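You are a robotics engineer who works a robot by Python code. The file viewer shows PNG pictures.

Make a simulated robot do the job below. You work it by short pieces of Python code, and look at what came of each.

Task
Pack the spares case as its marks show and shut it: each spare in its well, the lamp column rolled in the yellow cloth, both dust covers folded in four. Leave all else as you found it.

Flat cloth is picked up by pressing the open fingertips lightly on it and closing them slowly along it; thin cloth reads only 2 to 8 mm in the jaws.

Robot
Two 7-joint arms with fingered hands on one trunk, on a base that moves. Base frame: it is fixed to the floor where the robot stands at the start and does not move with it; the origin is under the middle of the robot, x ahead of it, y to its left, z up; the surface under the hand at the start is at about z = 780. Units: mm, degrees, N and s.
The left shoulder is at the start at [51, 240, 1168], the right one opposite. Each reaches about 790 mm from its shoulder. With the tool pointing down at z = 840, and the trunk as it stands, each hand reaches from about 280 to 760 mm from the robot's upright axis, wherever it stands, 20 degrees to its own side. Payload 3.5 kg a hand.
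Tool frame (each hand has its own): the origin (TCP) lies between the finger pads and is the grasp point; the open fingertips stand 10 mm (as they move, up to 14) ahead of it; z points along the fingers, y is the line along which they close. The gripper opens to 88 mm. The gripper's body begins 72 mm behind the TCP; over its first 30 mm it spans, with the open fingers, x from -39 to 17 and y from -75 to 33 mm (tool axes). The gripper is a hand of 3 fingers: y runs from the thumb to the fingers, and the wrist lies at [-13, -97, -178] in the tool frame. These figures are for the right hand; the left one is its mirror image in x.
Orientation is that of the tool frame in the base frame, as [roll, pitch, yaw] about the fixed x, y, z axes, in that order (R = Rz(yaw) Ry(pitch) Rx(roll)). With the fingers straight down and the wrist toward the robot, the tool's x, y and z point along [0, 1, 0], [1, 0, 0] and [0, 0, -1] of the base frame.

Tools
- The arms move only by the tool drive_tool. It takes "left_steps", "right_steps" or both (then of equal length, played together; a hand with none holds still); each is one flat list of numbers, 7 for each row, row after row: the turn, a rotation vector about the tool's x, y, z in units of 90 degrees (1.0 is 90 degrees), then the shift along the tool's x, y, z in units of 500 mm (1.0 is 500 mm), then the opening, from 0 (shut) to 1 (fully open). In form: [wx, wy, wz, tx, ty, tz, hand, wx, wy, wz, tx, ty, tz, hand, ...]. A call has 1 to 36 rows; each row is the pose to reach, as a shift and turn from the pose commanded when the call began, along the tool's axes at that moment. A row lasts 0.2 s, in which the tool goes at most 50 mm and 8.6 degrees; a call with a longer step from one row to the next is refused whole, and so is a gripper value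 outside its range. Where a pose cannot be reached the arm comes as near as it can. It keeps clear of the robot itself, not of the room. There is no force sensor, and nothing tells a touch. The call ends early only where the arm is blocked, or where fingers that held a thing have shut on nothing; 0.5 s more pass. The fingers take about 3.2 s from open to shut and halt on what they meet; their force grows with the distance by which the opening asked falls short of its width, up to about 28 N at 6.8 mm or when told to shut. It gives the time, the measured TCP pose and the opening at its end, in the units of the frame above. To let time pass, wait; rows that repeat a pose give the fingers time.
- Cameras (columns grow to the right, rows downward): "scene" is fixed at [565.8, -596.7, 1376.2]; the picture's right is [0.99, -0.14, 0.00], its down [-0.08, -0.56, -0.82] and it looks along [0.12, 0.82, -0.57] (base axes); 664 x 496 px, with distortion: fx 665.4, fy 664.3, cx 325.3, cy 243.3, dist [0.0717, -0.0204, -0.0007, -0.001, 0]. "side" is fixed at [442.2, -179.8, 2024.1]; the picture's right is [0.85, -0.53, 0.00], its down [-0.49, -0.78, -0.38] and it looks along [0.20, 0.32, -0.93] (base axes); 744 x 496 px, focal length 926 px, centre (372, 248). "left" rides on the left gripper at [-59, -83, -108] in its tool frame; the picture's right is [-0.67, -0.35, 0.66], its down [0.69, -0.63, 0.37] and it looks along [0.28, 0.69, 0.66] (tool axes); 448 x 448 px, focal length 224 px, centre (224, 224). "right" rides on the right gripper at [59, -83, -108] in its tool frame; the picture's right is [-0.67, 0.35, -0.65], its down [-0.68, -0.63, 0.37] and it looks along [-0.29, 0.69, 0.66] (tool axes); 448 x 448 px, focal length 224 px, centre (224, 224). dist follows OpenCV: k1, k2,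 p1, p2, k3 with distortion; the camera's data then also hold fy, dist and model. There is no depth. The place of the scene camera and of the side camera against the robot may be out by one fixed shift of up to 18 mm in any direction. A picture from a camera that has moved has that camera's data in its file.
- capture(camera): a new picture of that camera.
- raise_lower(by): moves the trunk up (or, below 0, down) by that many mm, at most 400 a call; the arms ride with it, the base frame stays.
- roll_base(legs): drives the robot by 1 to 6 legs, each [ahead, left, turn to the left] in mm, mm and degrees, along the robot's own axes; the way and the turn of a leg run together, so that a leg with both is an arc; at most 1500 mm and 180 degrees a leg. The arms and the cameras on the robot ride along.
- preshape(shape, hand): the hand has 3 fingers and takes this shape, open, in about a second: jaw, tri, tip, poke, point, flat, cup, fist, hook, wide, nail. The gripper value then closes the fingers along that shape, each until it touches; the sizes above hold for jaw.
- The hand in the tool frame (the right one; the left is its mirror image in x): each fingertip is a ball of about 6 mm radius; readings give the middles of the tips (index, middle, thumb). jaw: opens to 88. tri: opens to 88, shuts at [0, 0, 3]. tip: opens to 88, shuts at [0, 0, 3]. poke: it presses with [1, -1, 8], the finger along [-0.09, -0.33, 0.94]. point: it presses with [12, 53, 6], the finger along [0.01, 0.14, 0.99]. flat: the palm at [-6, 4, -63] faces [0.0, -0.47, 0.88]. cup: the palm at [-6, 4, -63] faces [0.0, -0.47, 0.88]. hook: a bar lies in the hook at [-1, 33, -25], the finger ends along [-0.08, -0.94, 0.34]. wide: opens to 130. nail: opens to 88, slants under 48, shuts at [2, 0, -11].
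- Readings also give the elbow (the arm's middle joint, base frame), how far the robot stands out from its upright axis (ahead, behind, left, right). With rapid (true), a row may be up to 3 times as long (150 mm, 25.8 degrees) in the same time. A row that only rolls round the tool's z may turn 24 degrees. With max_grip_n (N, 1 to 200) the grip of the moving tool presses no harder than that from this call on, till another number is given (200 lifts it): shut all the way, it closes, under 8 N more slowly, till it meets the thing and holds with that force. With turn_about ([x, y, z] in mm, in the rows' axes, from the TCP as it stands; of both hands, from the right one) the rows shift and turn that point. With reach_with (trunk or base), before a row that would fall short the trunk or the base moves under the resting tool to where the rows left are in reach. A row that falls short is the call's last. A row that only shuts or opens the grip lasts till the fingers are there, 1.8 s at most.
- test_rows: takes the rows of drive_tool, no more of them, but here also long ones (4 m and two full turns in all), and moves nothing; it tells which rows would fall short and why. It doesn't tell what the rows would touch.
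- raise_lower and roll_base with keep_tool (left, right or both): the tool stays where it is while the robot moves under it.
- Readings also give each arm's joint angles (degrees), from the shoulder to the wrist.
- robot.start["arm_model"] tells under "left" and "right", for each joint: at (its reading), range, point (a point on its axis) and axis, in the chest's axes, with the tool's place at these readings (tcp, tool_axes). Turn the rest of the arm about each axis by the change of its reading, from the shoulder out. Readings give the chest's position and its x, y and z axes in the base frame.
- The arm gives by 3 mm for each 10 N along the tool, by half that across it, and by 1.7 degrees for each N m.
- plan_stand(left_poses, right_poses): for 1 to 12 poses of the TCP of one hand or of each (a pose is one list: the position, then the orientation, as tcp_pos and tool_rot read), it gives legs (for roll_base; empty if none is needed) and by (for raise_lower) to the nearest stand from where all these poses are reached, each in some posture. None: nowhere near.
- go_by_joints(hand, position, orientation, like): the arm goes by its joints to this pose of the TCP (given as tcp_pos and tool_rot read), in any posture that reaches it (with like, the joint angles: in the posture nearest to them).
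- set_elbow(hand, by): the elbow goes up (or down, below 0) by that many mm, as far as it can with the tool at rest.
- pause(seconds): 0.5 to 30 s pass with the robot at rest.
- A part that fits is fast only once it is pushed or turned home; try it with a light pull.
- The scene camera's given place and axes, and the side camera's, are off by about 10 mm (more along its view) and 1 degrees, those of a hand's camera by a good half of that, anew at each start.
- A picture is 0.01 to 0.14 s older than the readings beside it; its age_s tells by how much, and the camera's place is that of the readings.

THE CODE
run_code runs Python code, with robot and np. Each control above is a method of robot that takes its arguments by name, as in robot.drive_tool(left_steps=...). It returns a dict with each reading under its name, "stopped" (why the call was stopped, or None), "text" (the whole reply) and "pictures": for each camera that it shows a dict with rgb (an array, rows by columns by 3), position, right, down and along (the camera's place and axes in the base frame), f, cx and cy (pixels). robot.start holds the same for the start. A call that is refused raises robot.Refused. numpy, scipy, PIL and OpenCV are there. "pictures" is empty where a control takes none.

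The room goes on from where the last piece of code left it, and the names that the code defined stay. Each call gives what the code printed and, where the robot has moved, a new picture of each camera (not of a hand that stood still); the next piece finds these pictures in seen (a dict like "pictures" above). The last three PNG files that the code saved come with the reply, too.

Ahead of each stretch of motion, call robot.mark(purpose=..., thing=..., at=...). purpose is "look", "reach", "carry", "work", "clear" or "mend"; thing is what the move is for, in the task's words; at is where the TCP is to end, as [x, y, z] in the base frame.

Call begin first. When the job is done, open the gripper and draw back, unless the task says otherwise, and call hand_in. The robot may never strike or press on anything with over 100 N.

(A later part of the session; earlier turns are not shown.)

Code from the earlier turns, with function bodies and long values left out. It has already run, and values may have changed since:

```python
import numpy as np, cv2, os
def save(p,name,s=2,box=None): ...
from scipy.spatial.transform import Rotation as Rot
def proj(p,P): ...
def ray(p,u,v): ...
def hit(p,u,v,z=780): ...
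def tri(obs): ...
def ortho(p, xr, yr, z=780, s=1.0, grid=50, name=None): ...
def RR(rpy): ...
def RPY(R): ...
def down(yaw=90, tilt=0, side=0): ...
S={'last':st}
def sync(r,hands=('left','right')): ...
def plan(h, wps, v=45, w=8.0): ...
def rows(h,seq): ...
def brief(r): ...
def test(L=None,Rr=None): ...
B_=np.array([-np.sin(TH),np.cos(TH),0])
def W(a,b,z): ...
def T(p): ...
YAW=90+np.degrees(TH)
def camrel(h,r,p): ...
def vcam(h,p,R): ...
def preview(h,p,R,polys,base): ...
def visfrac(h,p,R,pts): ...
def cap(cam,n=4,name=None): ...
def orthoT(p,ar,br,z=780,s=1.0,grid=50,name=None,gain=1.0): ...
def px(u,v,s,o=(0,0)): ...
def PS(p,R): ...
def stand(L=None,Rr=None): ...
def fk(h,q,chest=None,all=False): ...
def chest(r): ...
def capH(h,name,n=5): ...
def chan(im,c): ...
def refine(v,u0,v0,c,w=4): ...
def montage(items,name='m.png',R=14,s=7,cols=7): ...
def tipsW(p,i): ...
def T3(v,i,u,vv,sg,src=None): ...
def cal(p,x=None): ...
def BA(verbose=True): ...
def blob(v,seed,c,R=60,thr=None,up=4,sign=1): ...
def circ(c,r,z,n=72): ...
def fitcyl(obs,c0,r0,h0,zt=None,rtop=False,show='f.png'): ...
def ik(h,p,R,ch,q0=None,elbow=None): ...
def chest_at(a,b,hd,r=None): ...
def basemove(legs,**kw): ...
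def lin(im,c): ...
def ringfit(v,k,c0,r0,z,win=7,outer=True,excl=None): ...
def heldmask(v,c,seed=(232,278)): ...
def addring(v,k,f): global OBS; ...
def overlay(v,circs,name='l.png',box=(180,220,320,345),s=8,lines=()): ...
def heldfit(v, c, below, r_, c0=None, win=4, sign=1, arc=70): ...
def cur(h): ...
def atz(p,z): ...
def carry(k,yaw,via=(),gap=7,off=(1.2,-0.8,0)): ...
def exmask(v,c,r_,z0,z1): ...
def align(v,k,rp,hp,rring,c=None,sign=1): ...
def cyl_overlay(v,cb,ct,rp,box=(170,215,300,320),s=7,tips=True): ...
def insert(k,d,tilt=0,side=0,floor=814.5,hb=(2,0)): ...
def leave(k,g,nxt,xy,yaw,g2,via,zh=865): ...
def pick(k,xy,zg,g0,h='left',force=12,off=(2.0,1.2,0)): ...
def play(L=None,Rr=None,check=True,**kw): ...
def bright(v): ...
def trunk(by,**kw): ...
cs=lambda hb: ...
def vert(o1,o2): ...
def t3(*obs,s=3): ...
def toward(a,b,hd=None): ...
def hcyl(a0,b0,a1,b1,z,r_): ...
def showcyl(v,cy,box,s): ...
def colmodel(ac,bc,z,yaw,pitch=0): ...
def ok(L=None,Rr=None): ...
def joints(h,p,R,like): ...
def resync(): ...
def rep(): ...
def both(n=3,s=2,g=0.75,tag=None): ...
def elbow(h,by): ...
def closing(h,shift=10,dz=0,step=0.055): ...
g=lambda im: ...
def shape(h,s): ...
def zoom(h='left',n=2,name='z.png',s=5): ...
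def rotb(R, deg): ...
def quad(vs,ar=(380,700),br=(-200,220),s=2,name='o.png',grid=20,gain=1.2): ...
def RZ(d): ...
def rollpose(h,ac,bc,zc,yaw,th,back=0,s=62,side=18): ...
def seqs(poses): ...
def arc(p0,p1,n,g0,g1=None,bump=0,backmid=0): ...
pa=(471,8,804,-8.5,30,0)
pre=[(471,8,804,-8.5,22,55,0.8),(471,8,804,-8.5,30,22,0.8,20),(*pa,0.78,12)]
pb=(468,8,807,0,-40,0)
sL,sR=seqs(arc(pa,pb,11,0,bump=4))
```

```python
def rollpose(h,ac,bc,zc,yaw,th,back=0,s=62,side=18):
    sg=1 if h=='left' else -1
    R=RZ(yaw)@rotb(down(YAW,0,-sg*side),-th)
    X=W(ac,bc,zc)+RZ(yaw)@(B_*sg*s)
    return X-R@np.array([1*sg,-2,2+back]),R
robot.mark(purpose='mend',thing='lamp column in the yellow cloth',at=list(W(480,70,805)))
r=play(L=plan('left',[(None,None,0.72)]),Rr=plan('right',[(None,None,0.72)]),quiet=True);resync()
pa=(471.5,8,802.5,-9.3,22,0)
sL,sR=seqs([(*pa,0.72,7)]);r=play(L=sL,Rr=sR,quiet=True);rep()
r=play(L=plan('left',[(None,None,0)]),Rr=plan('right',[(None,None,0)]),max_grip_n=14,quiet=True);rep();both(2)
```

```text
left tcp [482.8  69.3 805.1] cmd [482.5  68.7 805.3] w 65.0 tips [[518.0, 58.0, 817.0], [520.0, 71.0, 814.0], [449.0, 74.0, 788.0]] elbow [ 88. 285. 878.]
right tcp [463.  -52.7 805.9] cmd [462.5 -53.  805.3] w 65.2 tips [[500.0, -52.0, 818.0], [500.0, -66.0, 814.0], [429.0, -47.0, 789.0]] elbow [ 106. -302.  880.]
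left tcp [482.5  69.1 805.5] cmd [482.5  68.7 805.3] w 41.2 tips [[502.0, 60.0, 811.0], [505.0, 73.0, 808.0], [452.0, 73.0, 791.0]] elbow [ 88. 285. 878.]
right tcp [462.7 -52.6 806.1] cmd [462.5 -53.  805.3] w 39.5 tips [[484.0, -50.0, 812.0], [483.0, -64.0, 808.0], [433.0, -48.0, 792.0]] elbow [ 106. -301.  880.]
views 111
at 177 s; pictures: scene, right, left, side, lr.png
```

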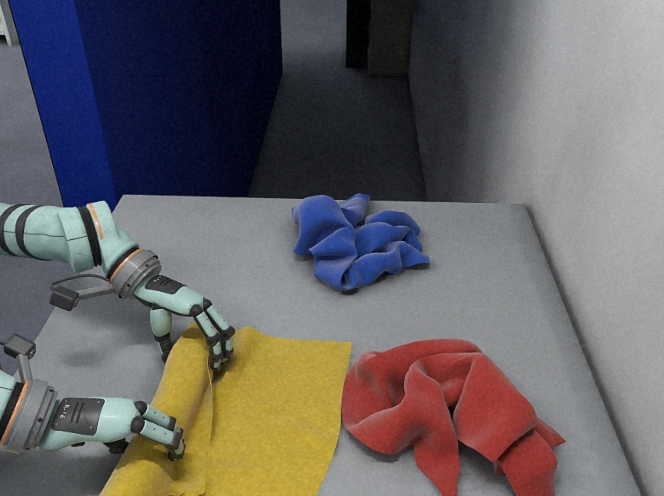

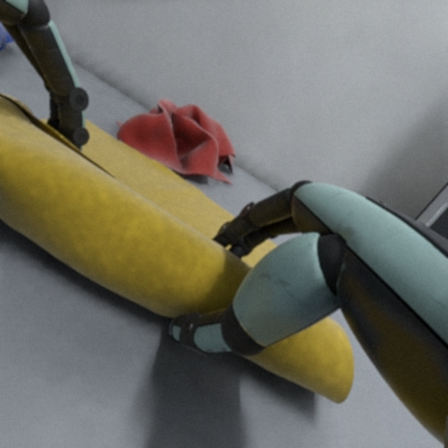

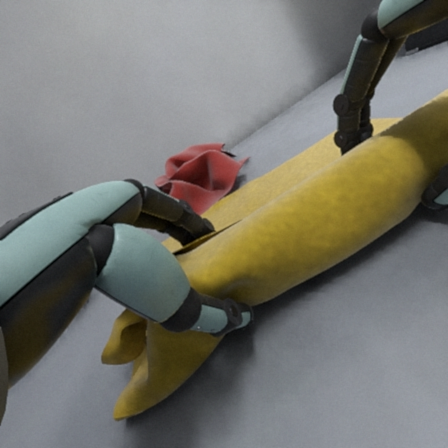

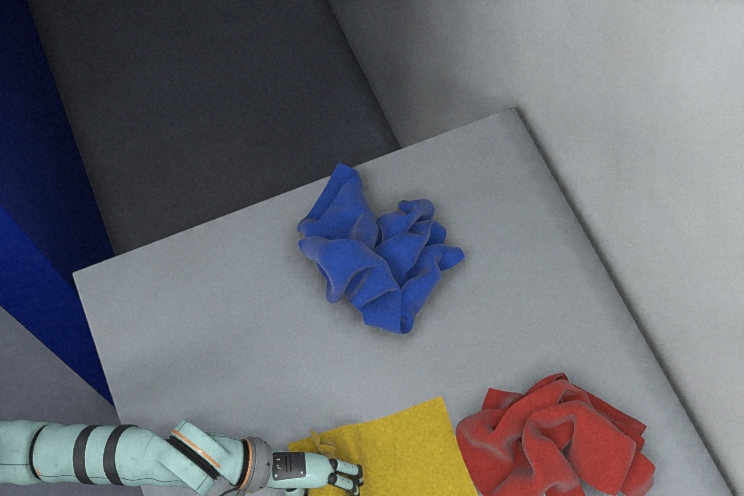

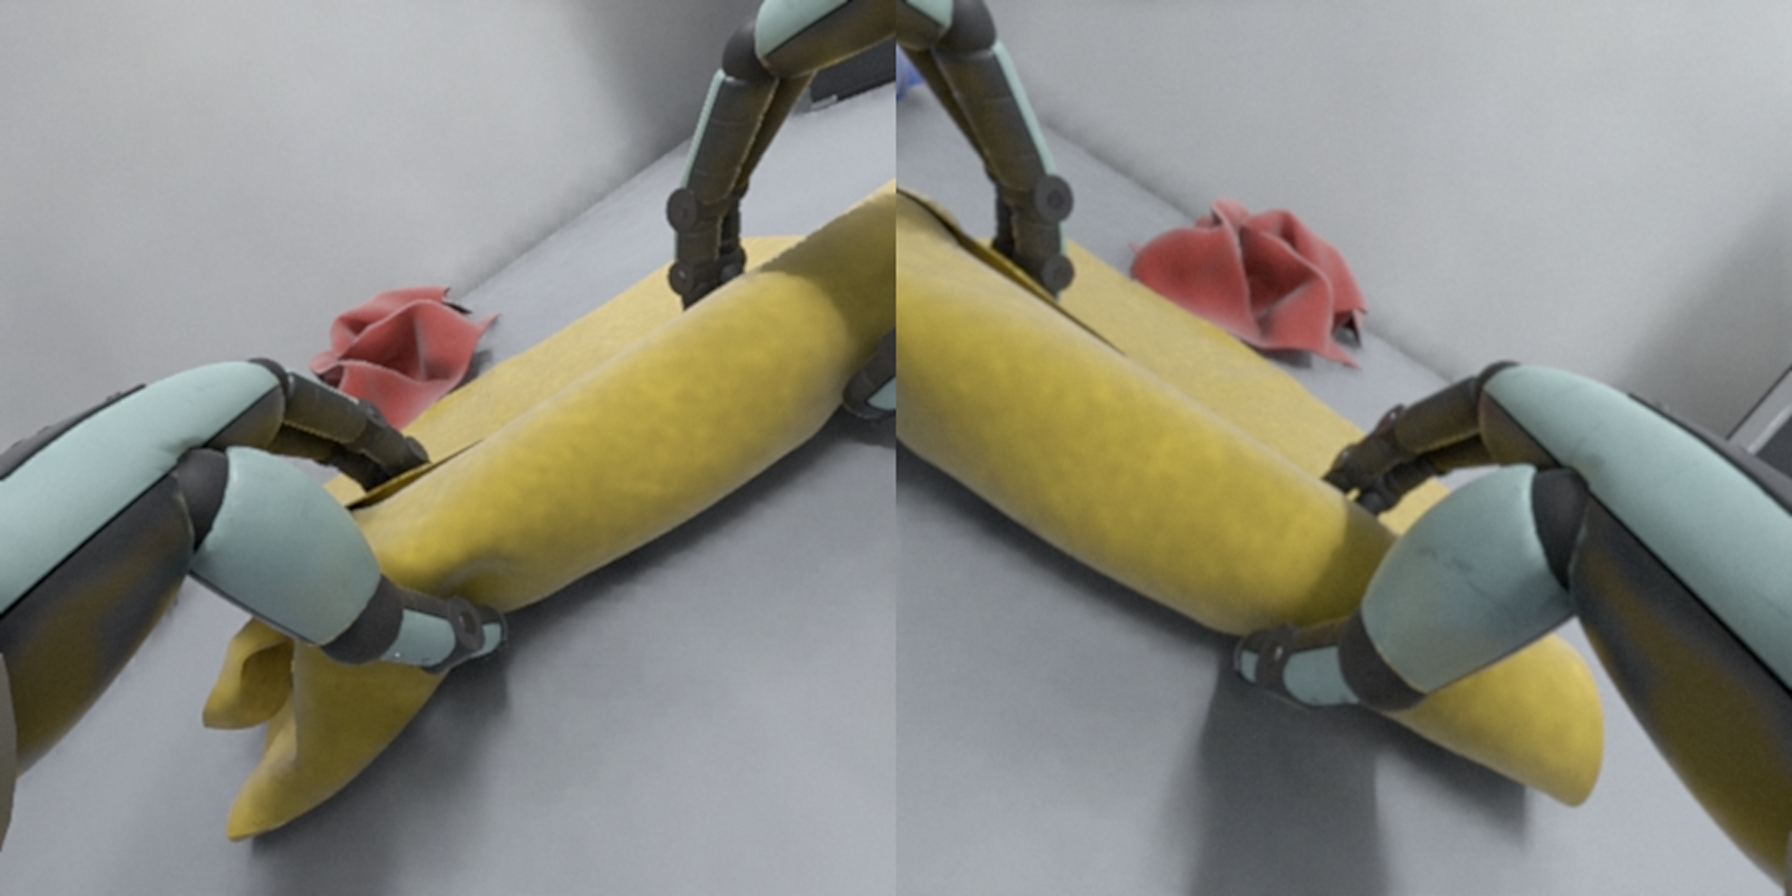

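```python
robot.mark(purpose='work',thing='lamp column in the yellow cloth',at=list(W(472,70,812)))
pb=(470,8,812,-2,-45,0)
sL,sR=seqs(arc(pa,pb,11,0,bump=5));r=play(L=sL,Rr=sR,quiet=True);rep();both(2)
```

```text
left tcp [475.9  70.2 811.6] cmd [475.1  69.5 812.1] w 39.8 tips [[489.0, 64.0, 795.0], [487.0, 77.0, 793.0], [450.0, 70.0, 834.0]] elbow [261. 247. 965.]
right tcp [471.7 -53.4 812.3] cmd [470.8 -53.7 812.1] w 37.5 tips [[485.0, -48.0, 796.0], [482.0, -62.0, 793.0], [446.0, -53.0, 835.0]] elbow [ 267. -266.  975.]
views 112
at 180 s; pictures: scene, right, left, side, lr.png
```

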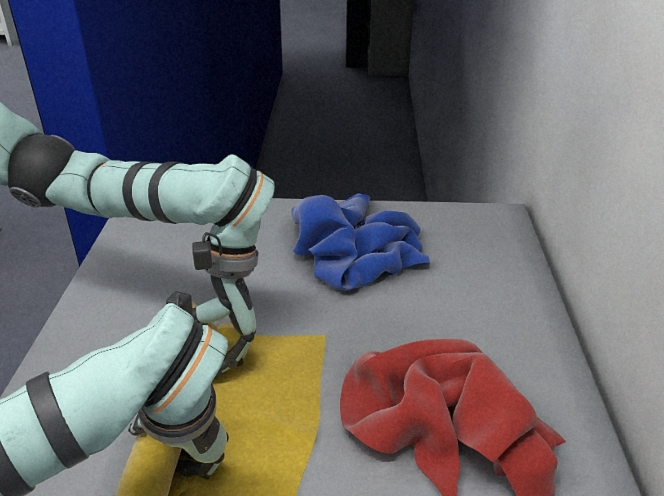

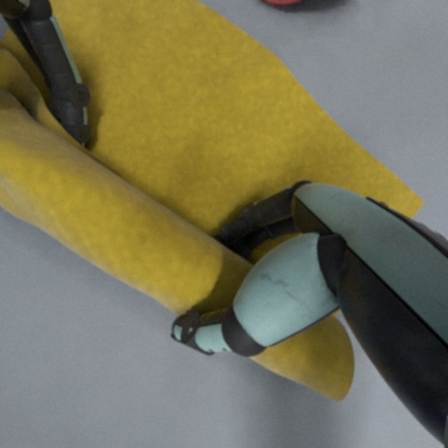

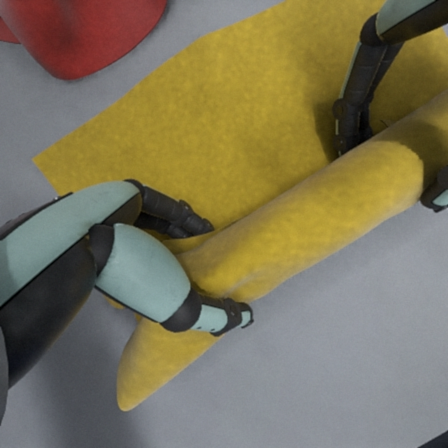

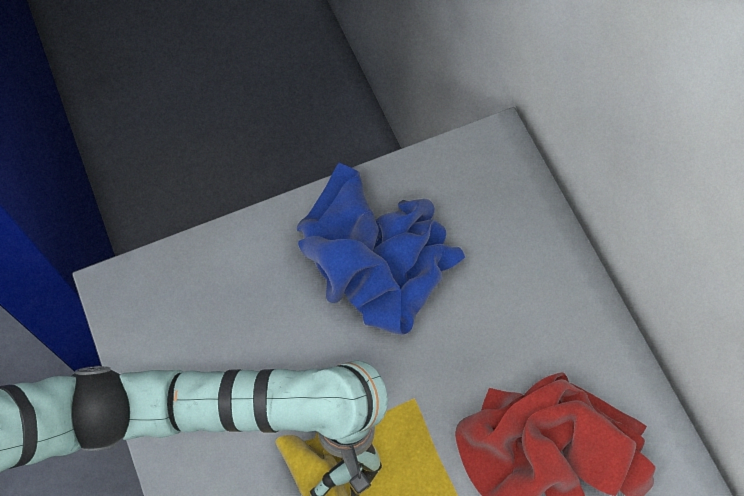

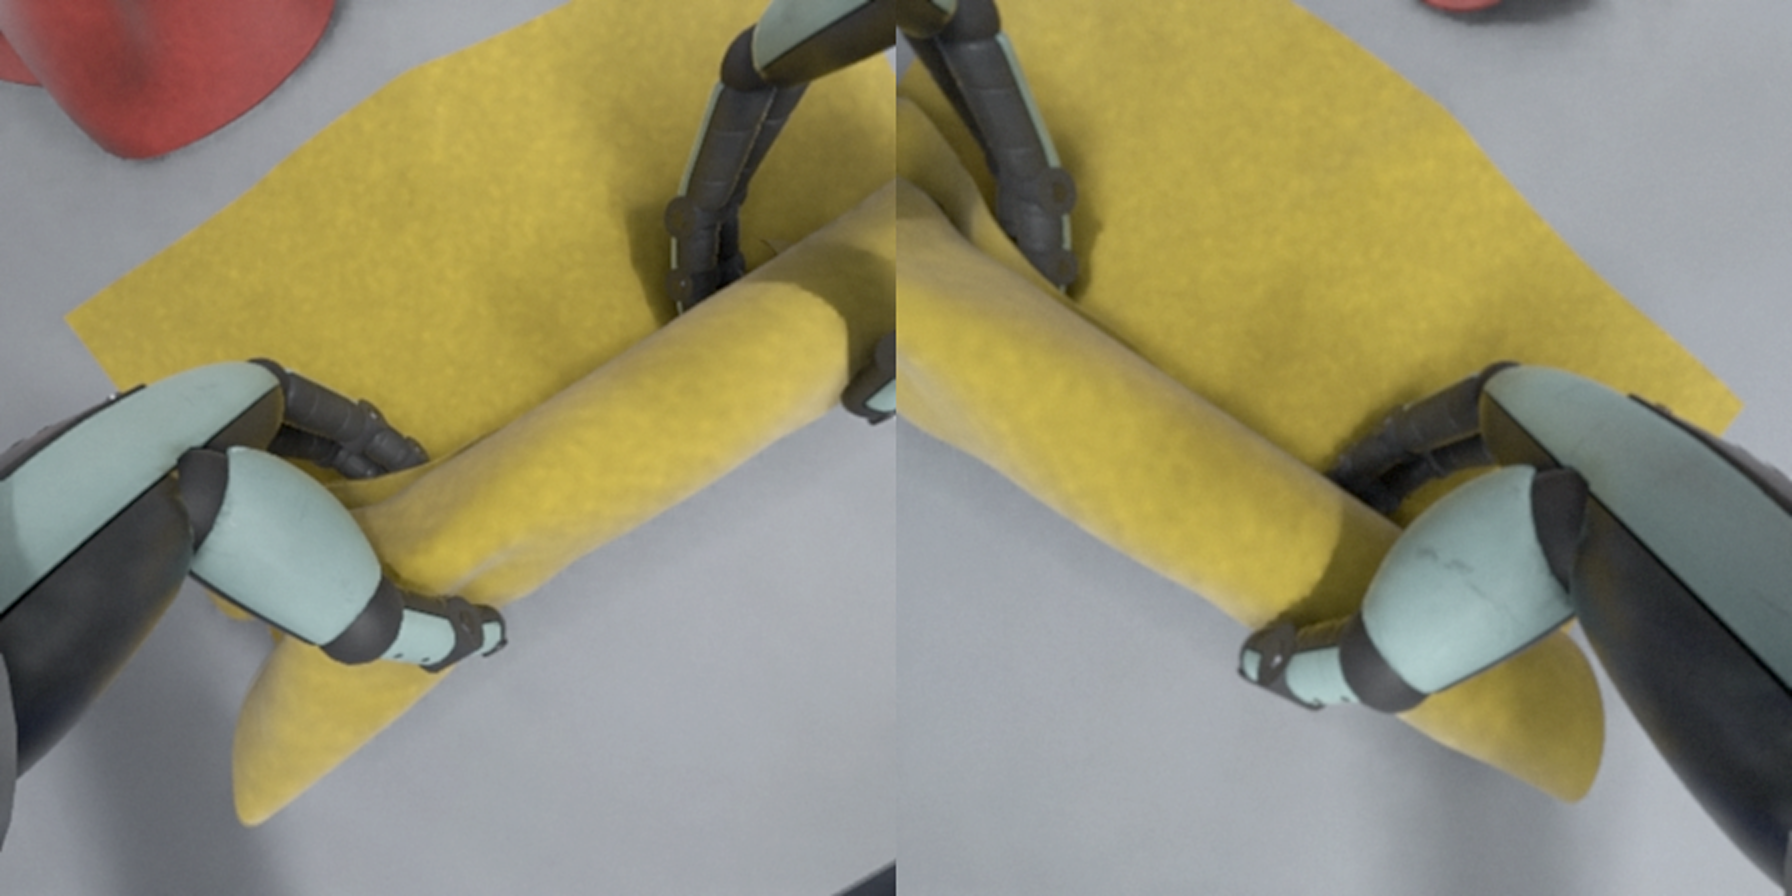

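```python
def letgo(pb,zdn=807):
    a,b,z,yw,th,_=pb
    po=[(a,b,zdn,yw,th,0,0,6)]
    sL,sR=seqs(po);play(L=sL,Rr=sR,quiet=True)
    po=[(a+2,b,zdn+2,yw,th,0,0.55),(a+4,b,zdn+4,yw,th,0,0.64),(a+6,b,zdn+6,yw,th+3,2,0.72),(a+7,b,zdn+6,yw,th+10,8,0.78),(a+7,b,zdn+2,yw,-20,22,0.82),(a+5,b,804,yw,5,28,0.82)]
    sL,sR=seqs(po);return play(L=sL,Rr=sR,quiet=True)
r=letgo(pb);rep();k=both(2)
si=cap('side',3,'si9');sc=cap('scene',3,'sc9')
quad(((f'l{k}',803),(f'r{k}',803),('si9',785),('sc9',785)),ar=(380,680))
```

```text
left tcp [477.2  78.6 832.9] cmd [476.9  78.3 832.9] w 73.6 tips [[519.0, 71.0, 835.0], [520.0, 86.0, 830.0], [435.0, 79.0, 827.0]] elbow [145. 308. 900.]
right tcp [472.7 -62.4 833.2] cmd [472.  -62.3 832.9] w 74.2 tips [[515.0, -58.0, 836.0], [515.0, -72.0, 832.0], [430.0, -60.0, 827.0]] elbow [ 178. -338.  918.]
views 113
at 187 s; pictures: scene, right, left, side, lr.png, o.png
```

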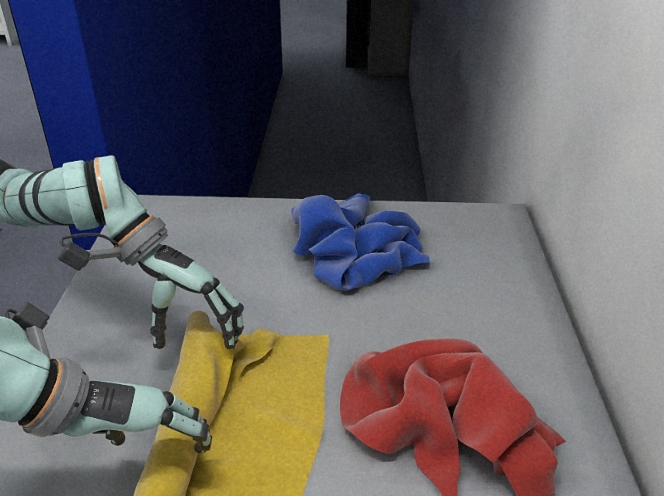

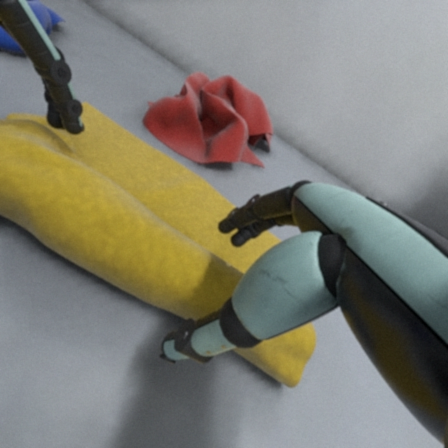

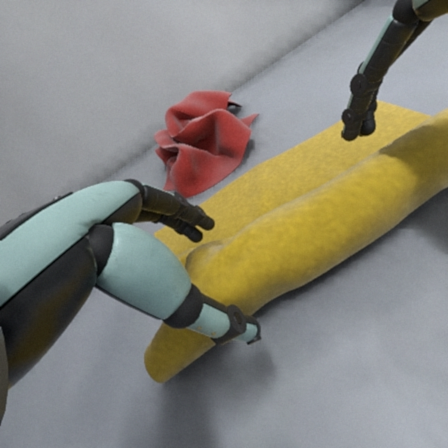

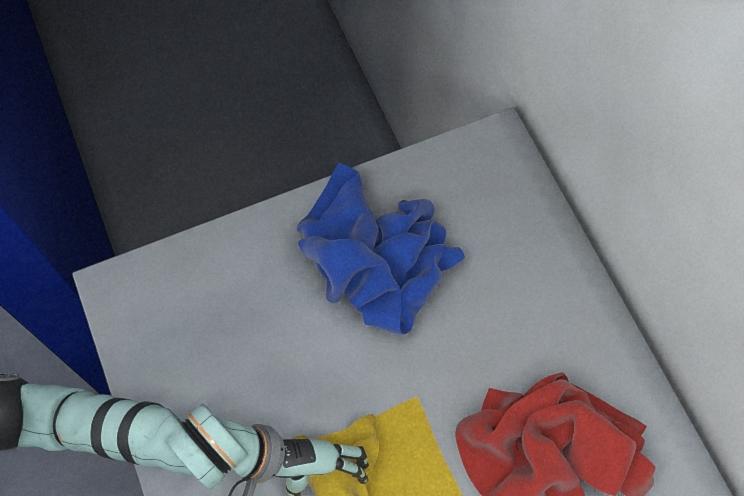

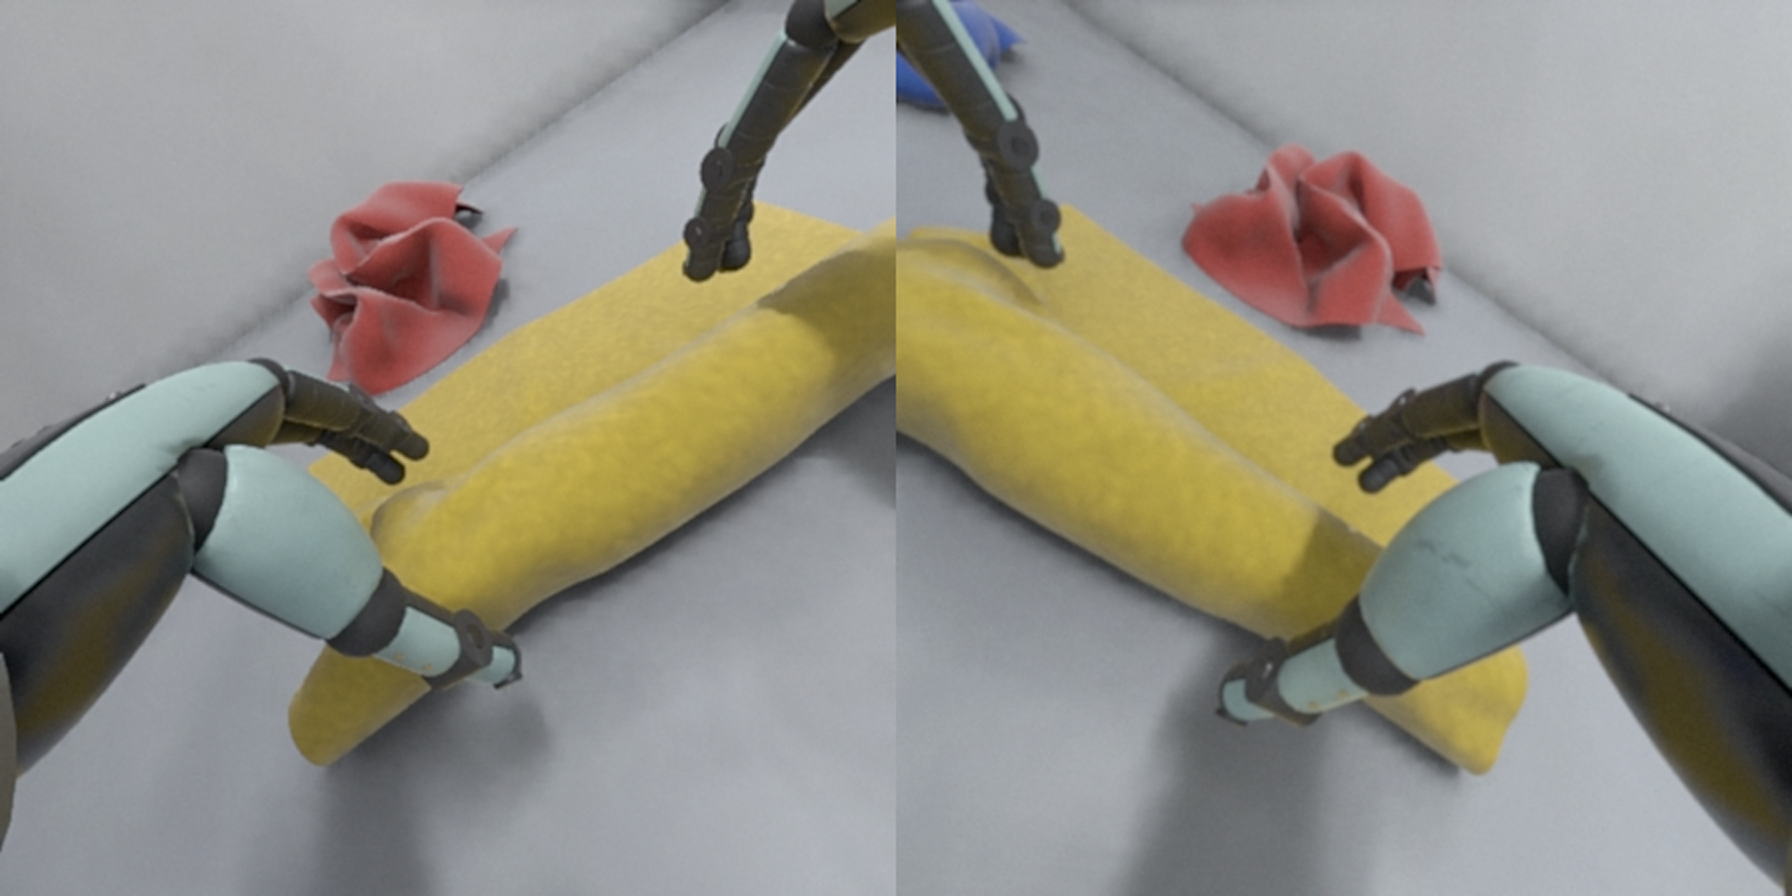

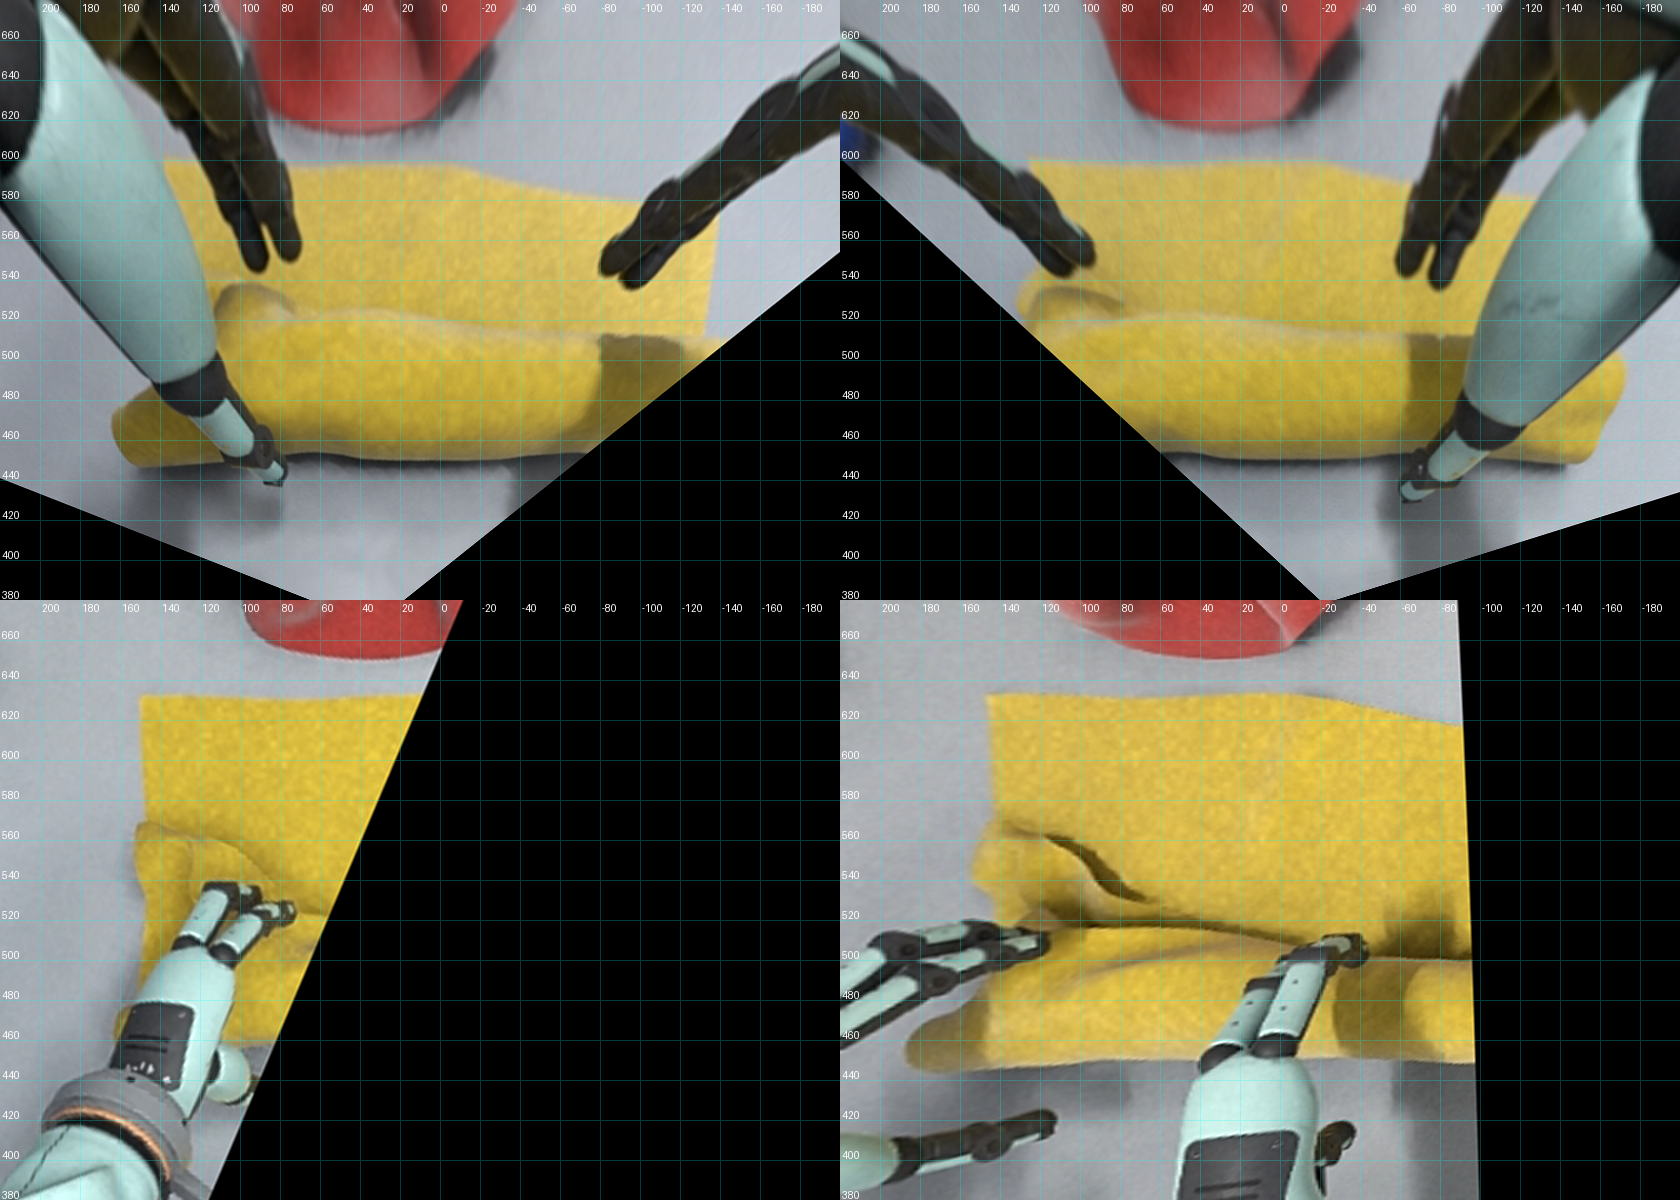

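```python
def axis_est():
    r=S['last'];o=[]
    for h in('left','right'):
        p=np.array(r[h+'_tcp_pos']);R=RR(r[h+'_tool_rot']);t=T(p+np.array(r[h+'_fingertips'])@R.T);o.append((t[2]+t[:2].mean(0))/2)
    return np.array(o)
def grasproll(ac,yaw,zc=803,th=22,g=0.76,bc=8):
    pa=(ac,bc,zc,yaw,th,0)
    resync();sL,sR=seqs([(ac,bc,zc,yaw,th-6,14,g+.03,14),(*pa,g,8)]);play(L=sL,Rr=sR,quiet=True)
    r=play(L=plan('left',[(None,None,0)]),Rr=plan('right',[(None,None,0)]),max_grip_n=14,quiet=True)
    print('w',r['left_grip_width'],r['right_grip_width'],'mid',axis_est().round(1).tolist());return pa,r
robot.mark(purpose='work',thing='lamp column in the yellow cloth',at=list(W(480,70,806)))
pa,r=grasproll(482,-2)
if min(r['left_grip_width'],r['right_grip_width'])>36 and not r['stopped']:
    pb=(474,8,813,0,-47,0);sL,sR=seqs(arc(pa,pb,11,0,bump=5));r=play(L=sL,Rr=sR,quiet=True);print(r['left_grip_width'],r['right_grip_width'],axis_est().round(1).tolist())
    both(1)
    if not r['stopped']:
        r=letgo(pb,808);k=S['k']+1;S['k']=k;capH('left',f'l{k}',2);capH('right',f'r{k}',2);cap('side',3,'si9');cap('scene',3,'sc9')
        quad(((f'l{k}',803),(f'r{k}',803),('si9',785),('sc9',785)),ar=(380,680))
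```

```text
w 36.1 37.8 mid [[483.4, 69.7, 801.7], [478.4, -53.8, 802.3]]
32.2 36.7 [[473.3, 69.5, 812.3], [472.6, -53.2, 813.0]]
views 114
at 200 s; pictures: scene, right, side, lr.png, o.png
```

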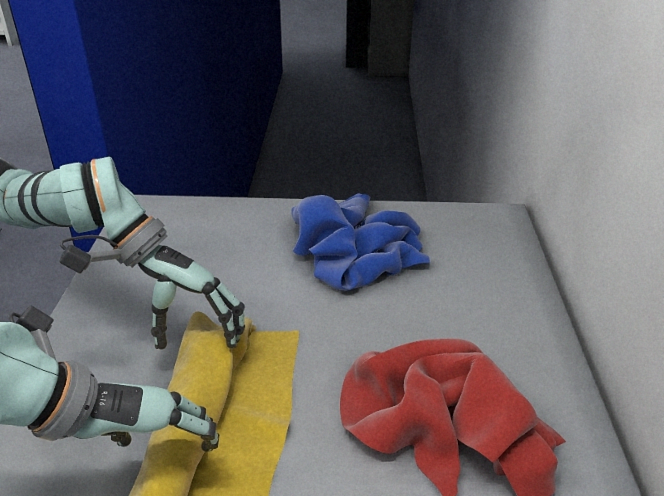

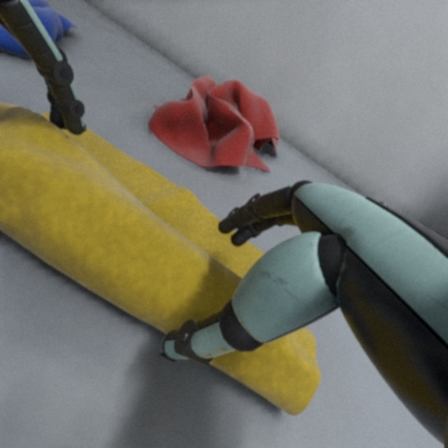

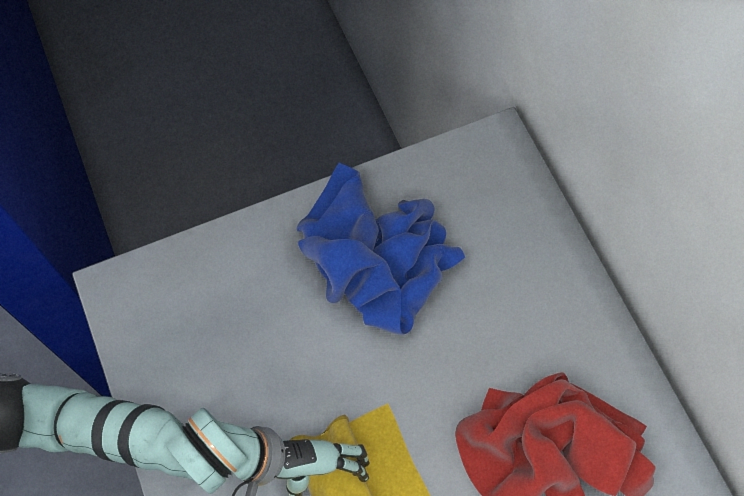

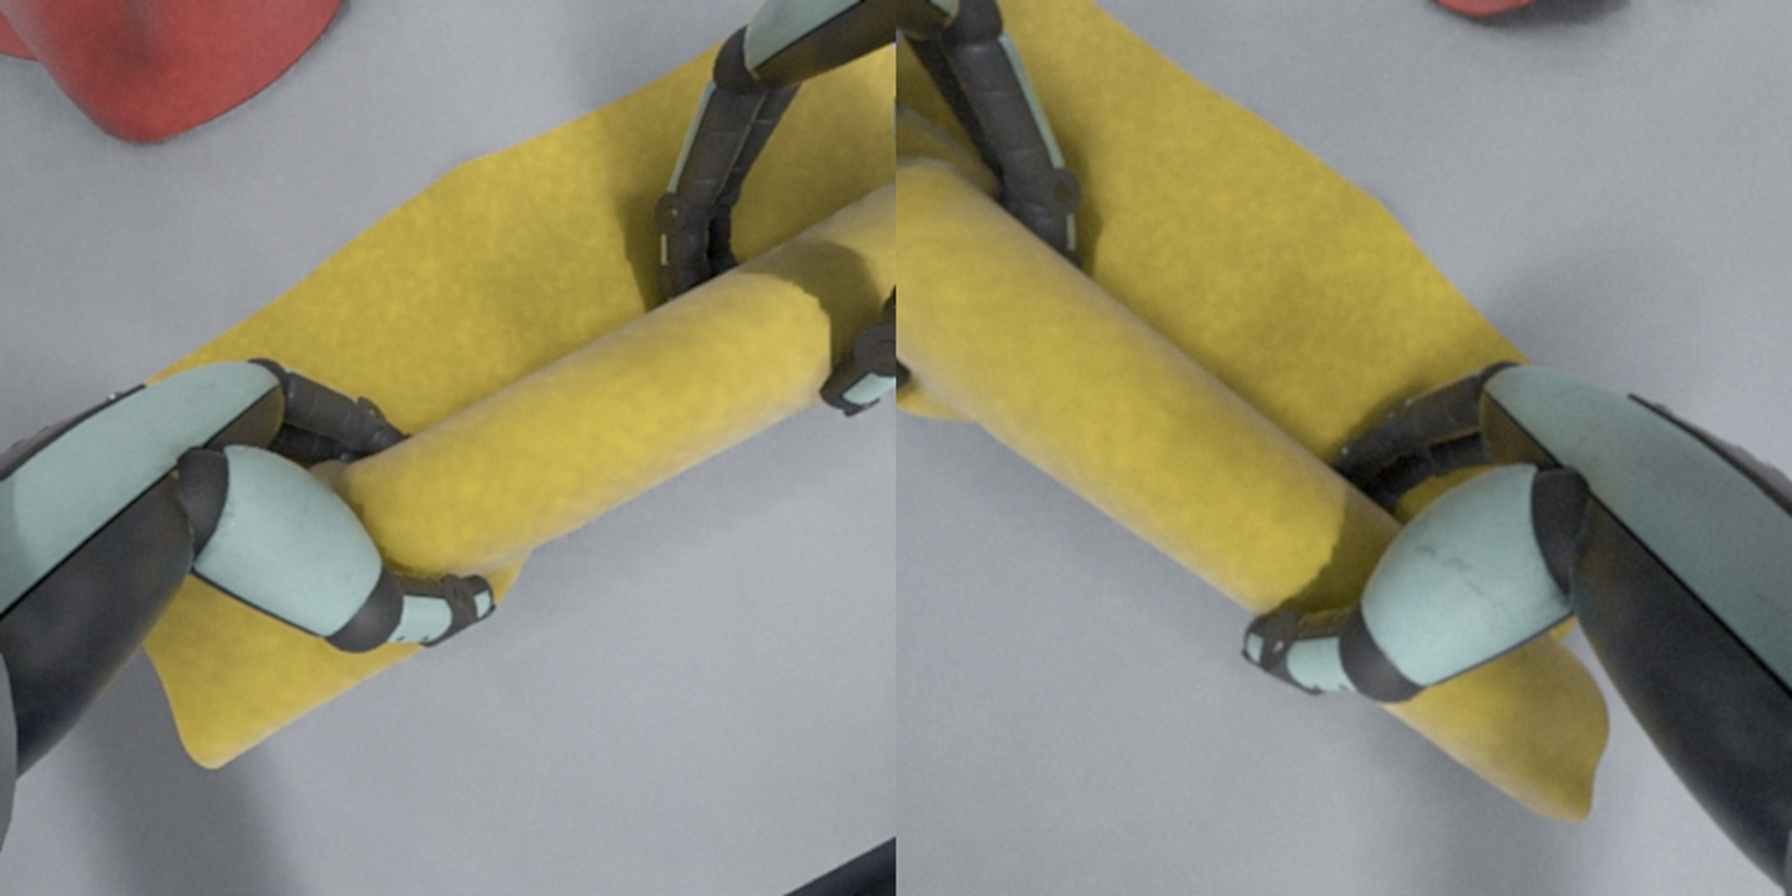

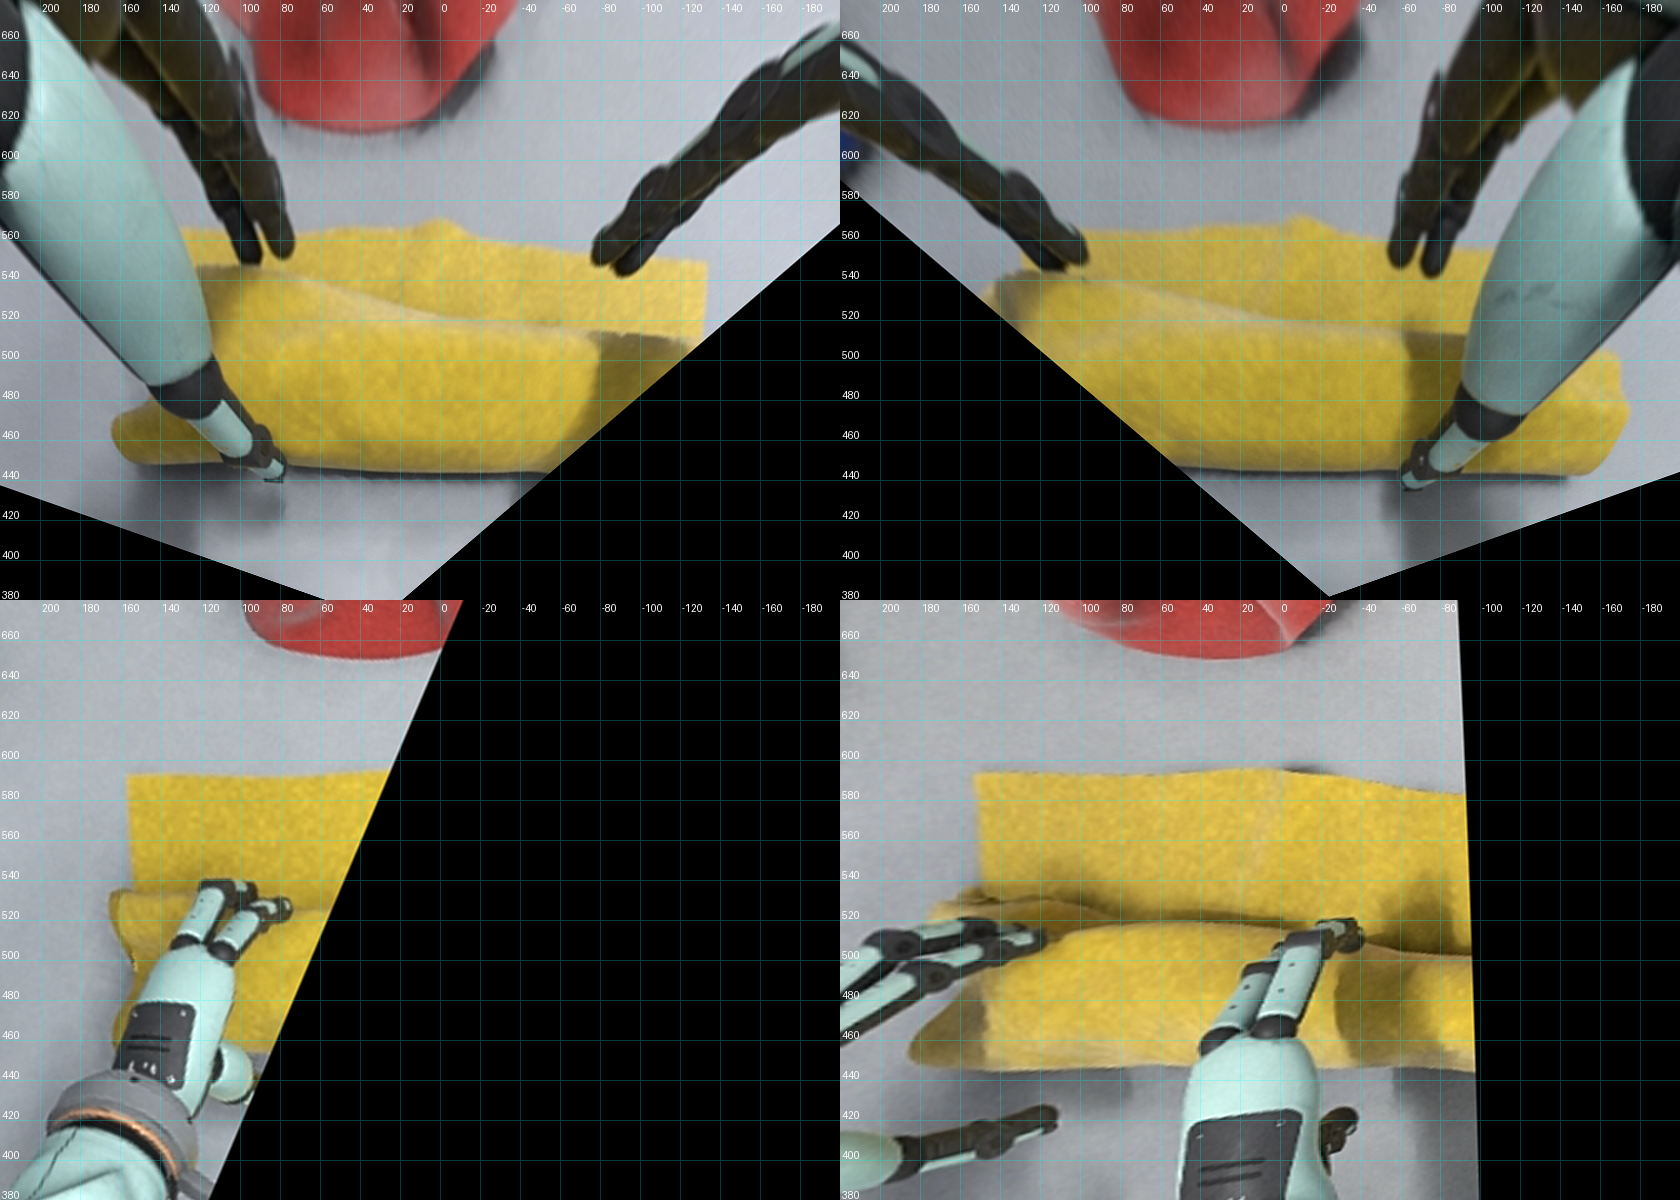

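```python
def letgo(pb,zdn=807,da=-12):
    a,b,z,yw,th,_=pb;a+=da
    po=[(a,b,zdn,yw,th-2,0,0,5)]
    sL,sR=seqs(po);play(L=sL,Rr=sR,quiet=True)
    po=[(a+2,b,zdn+2,yw,th,0,0.55),(a+4,b,zdn+4,yw,th,0,0.64),(a+6,b,zdn+6,yw,th+3,2,0.72),(a+8,b,zdn+6,yw,th+10,8,0.8),(a+8,b,zdn+2,yw,-20,24,0.86),(a+6,b,804,yw,5,32,0.86)]
    sL,sR=seqs(po);return play(L=sL,Rr=sR,quiet=True)
def survey(ar=(380,680)):
    k=S['k']+1;S['k']=k;capH('left',f'l{k}',2);capH('right',f'r{k}',2);cap('side',3,'si9');cap('scene',3,'sc9')
    quad(((f'l{k}',803),(f'r{k}',803),('si9',785),('sc9',785)),ar=ar)
pa,r=grasproll(482,-2,g=0.8,th=20)
if min(r['left_grip_width'],r['right_grip_width'])>30 and not r['stopped']:
    pb=(488,8,812,0,-47,0);sL,sR=seqs(arc(pa,pb,11,0,bump=3));r=play(L=sL,Rr=sR,quiet=True);print(r['left_grip_width'],r['right_grip_width'],axis_est().round(1).tolist())
    both(1)
    if not r['stopped']: r=letgo(pb,808,-16);survey()
```

```text
w 41.2 40.6 mid [[484.4, 69.4, 803.0], [477.3, -53.3, 802.2]]
39.5 40.0 [[488.0, 70.1, 811.6], [484.9, -54.2, 813.2]]
views 116
OFF left [ 1.8 -0.3  2.9] 0.6
at 212 s; pictures: scene, right, left, side, lr.png, o.png
```

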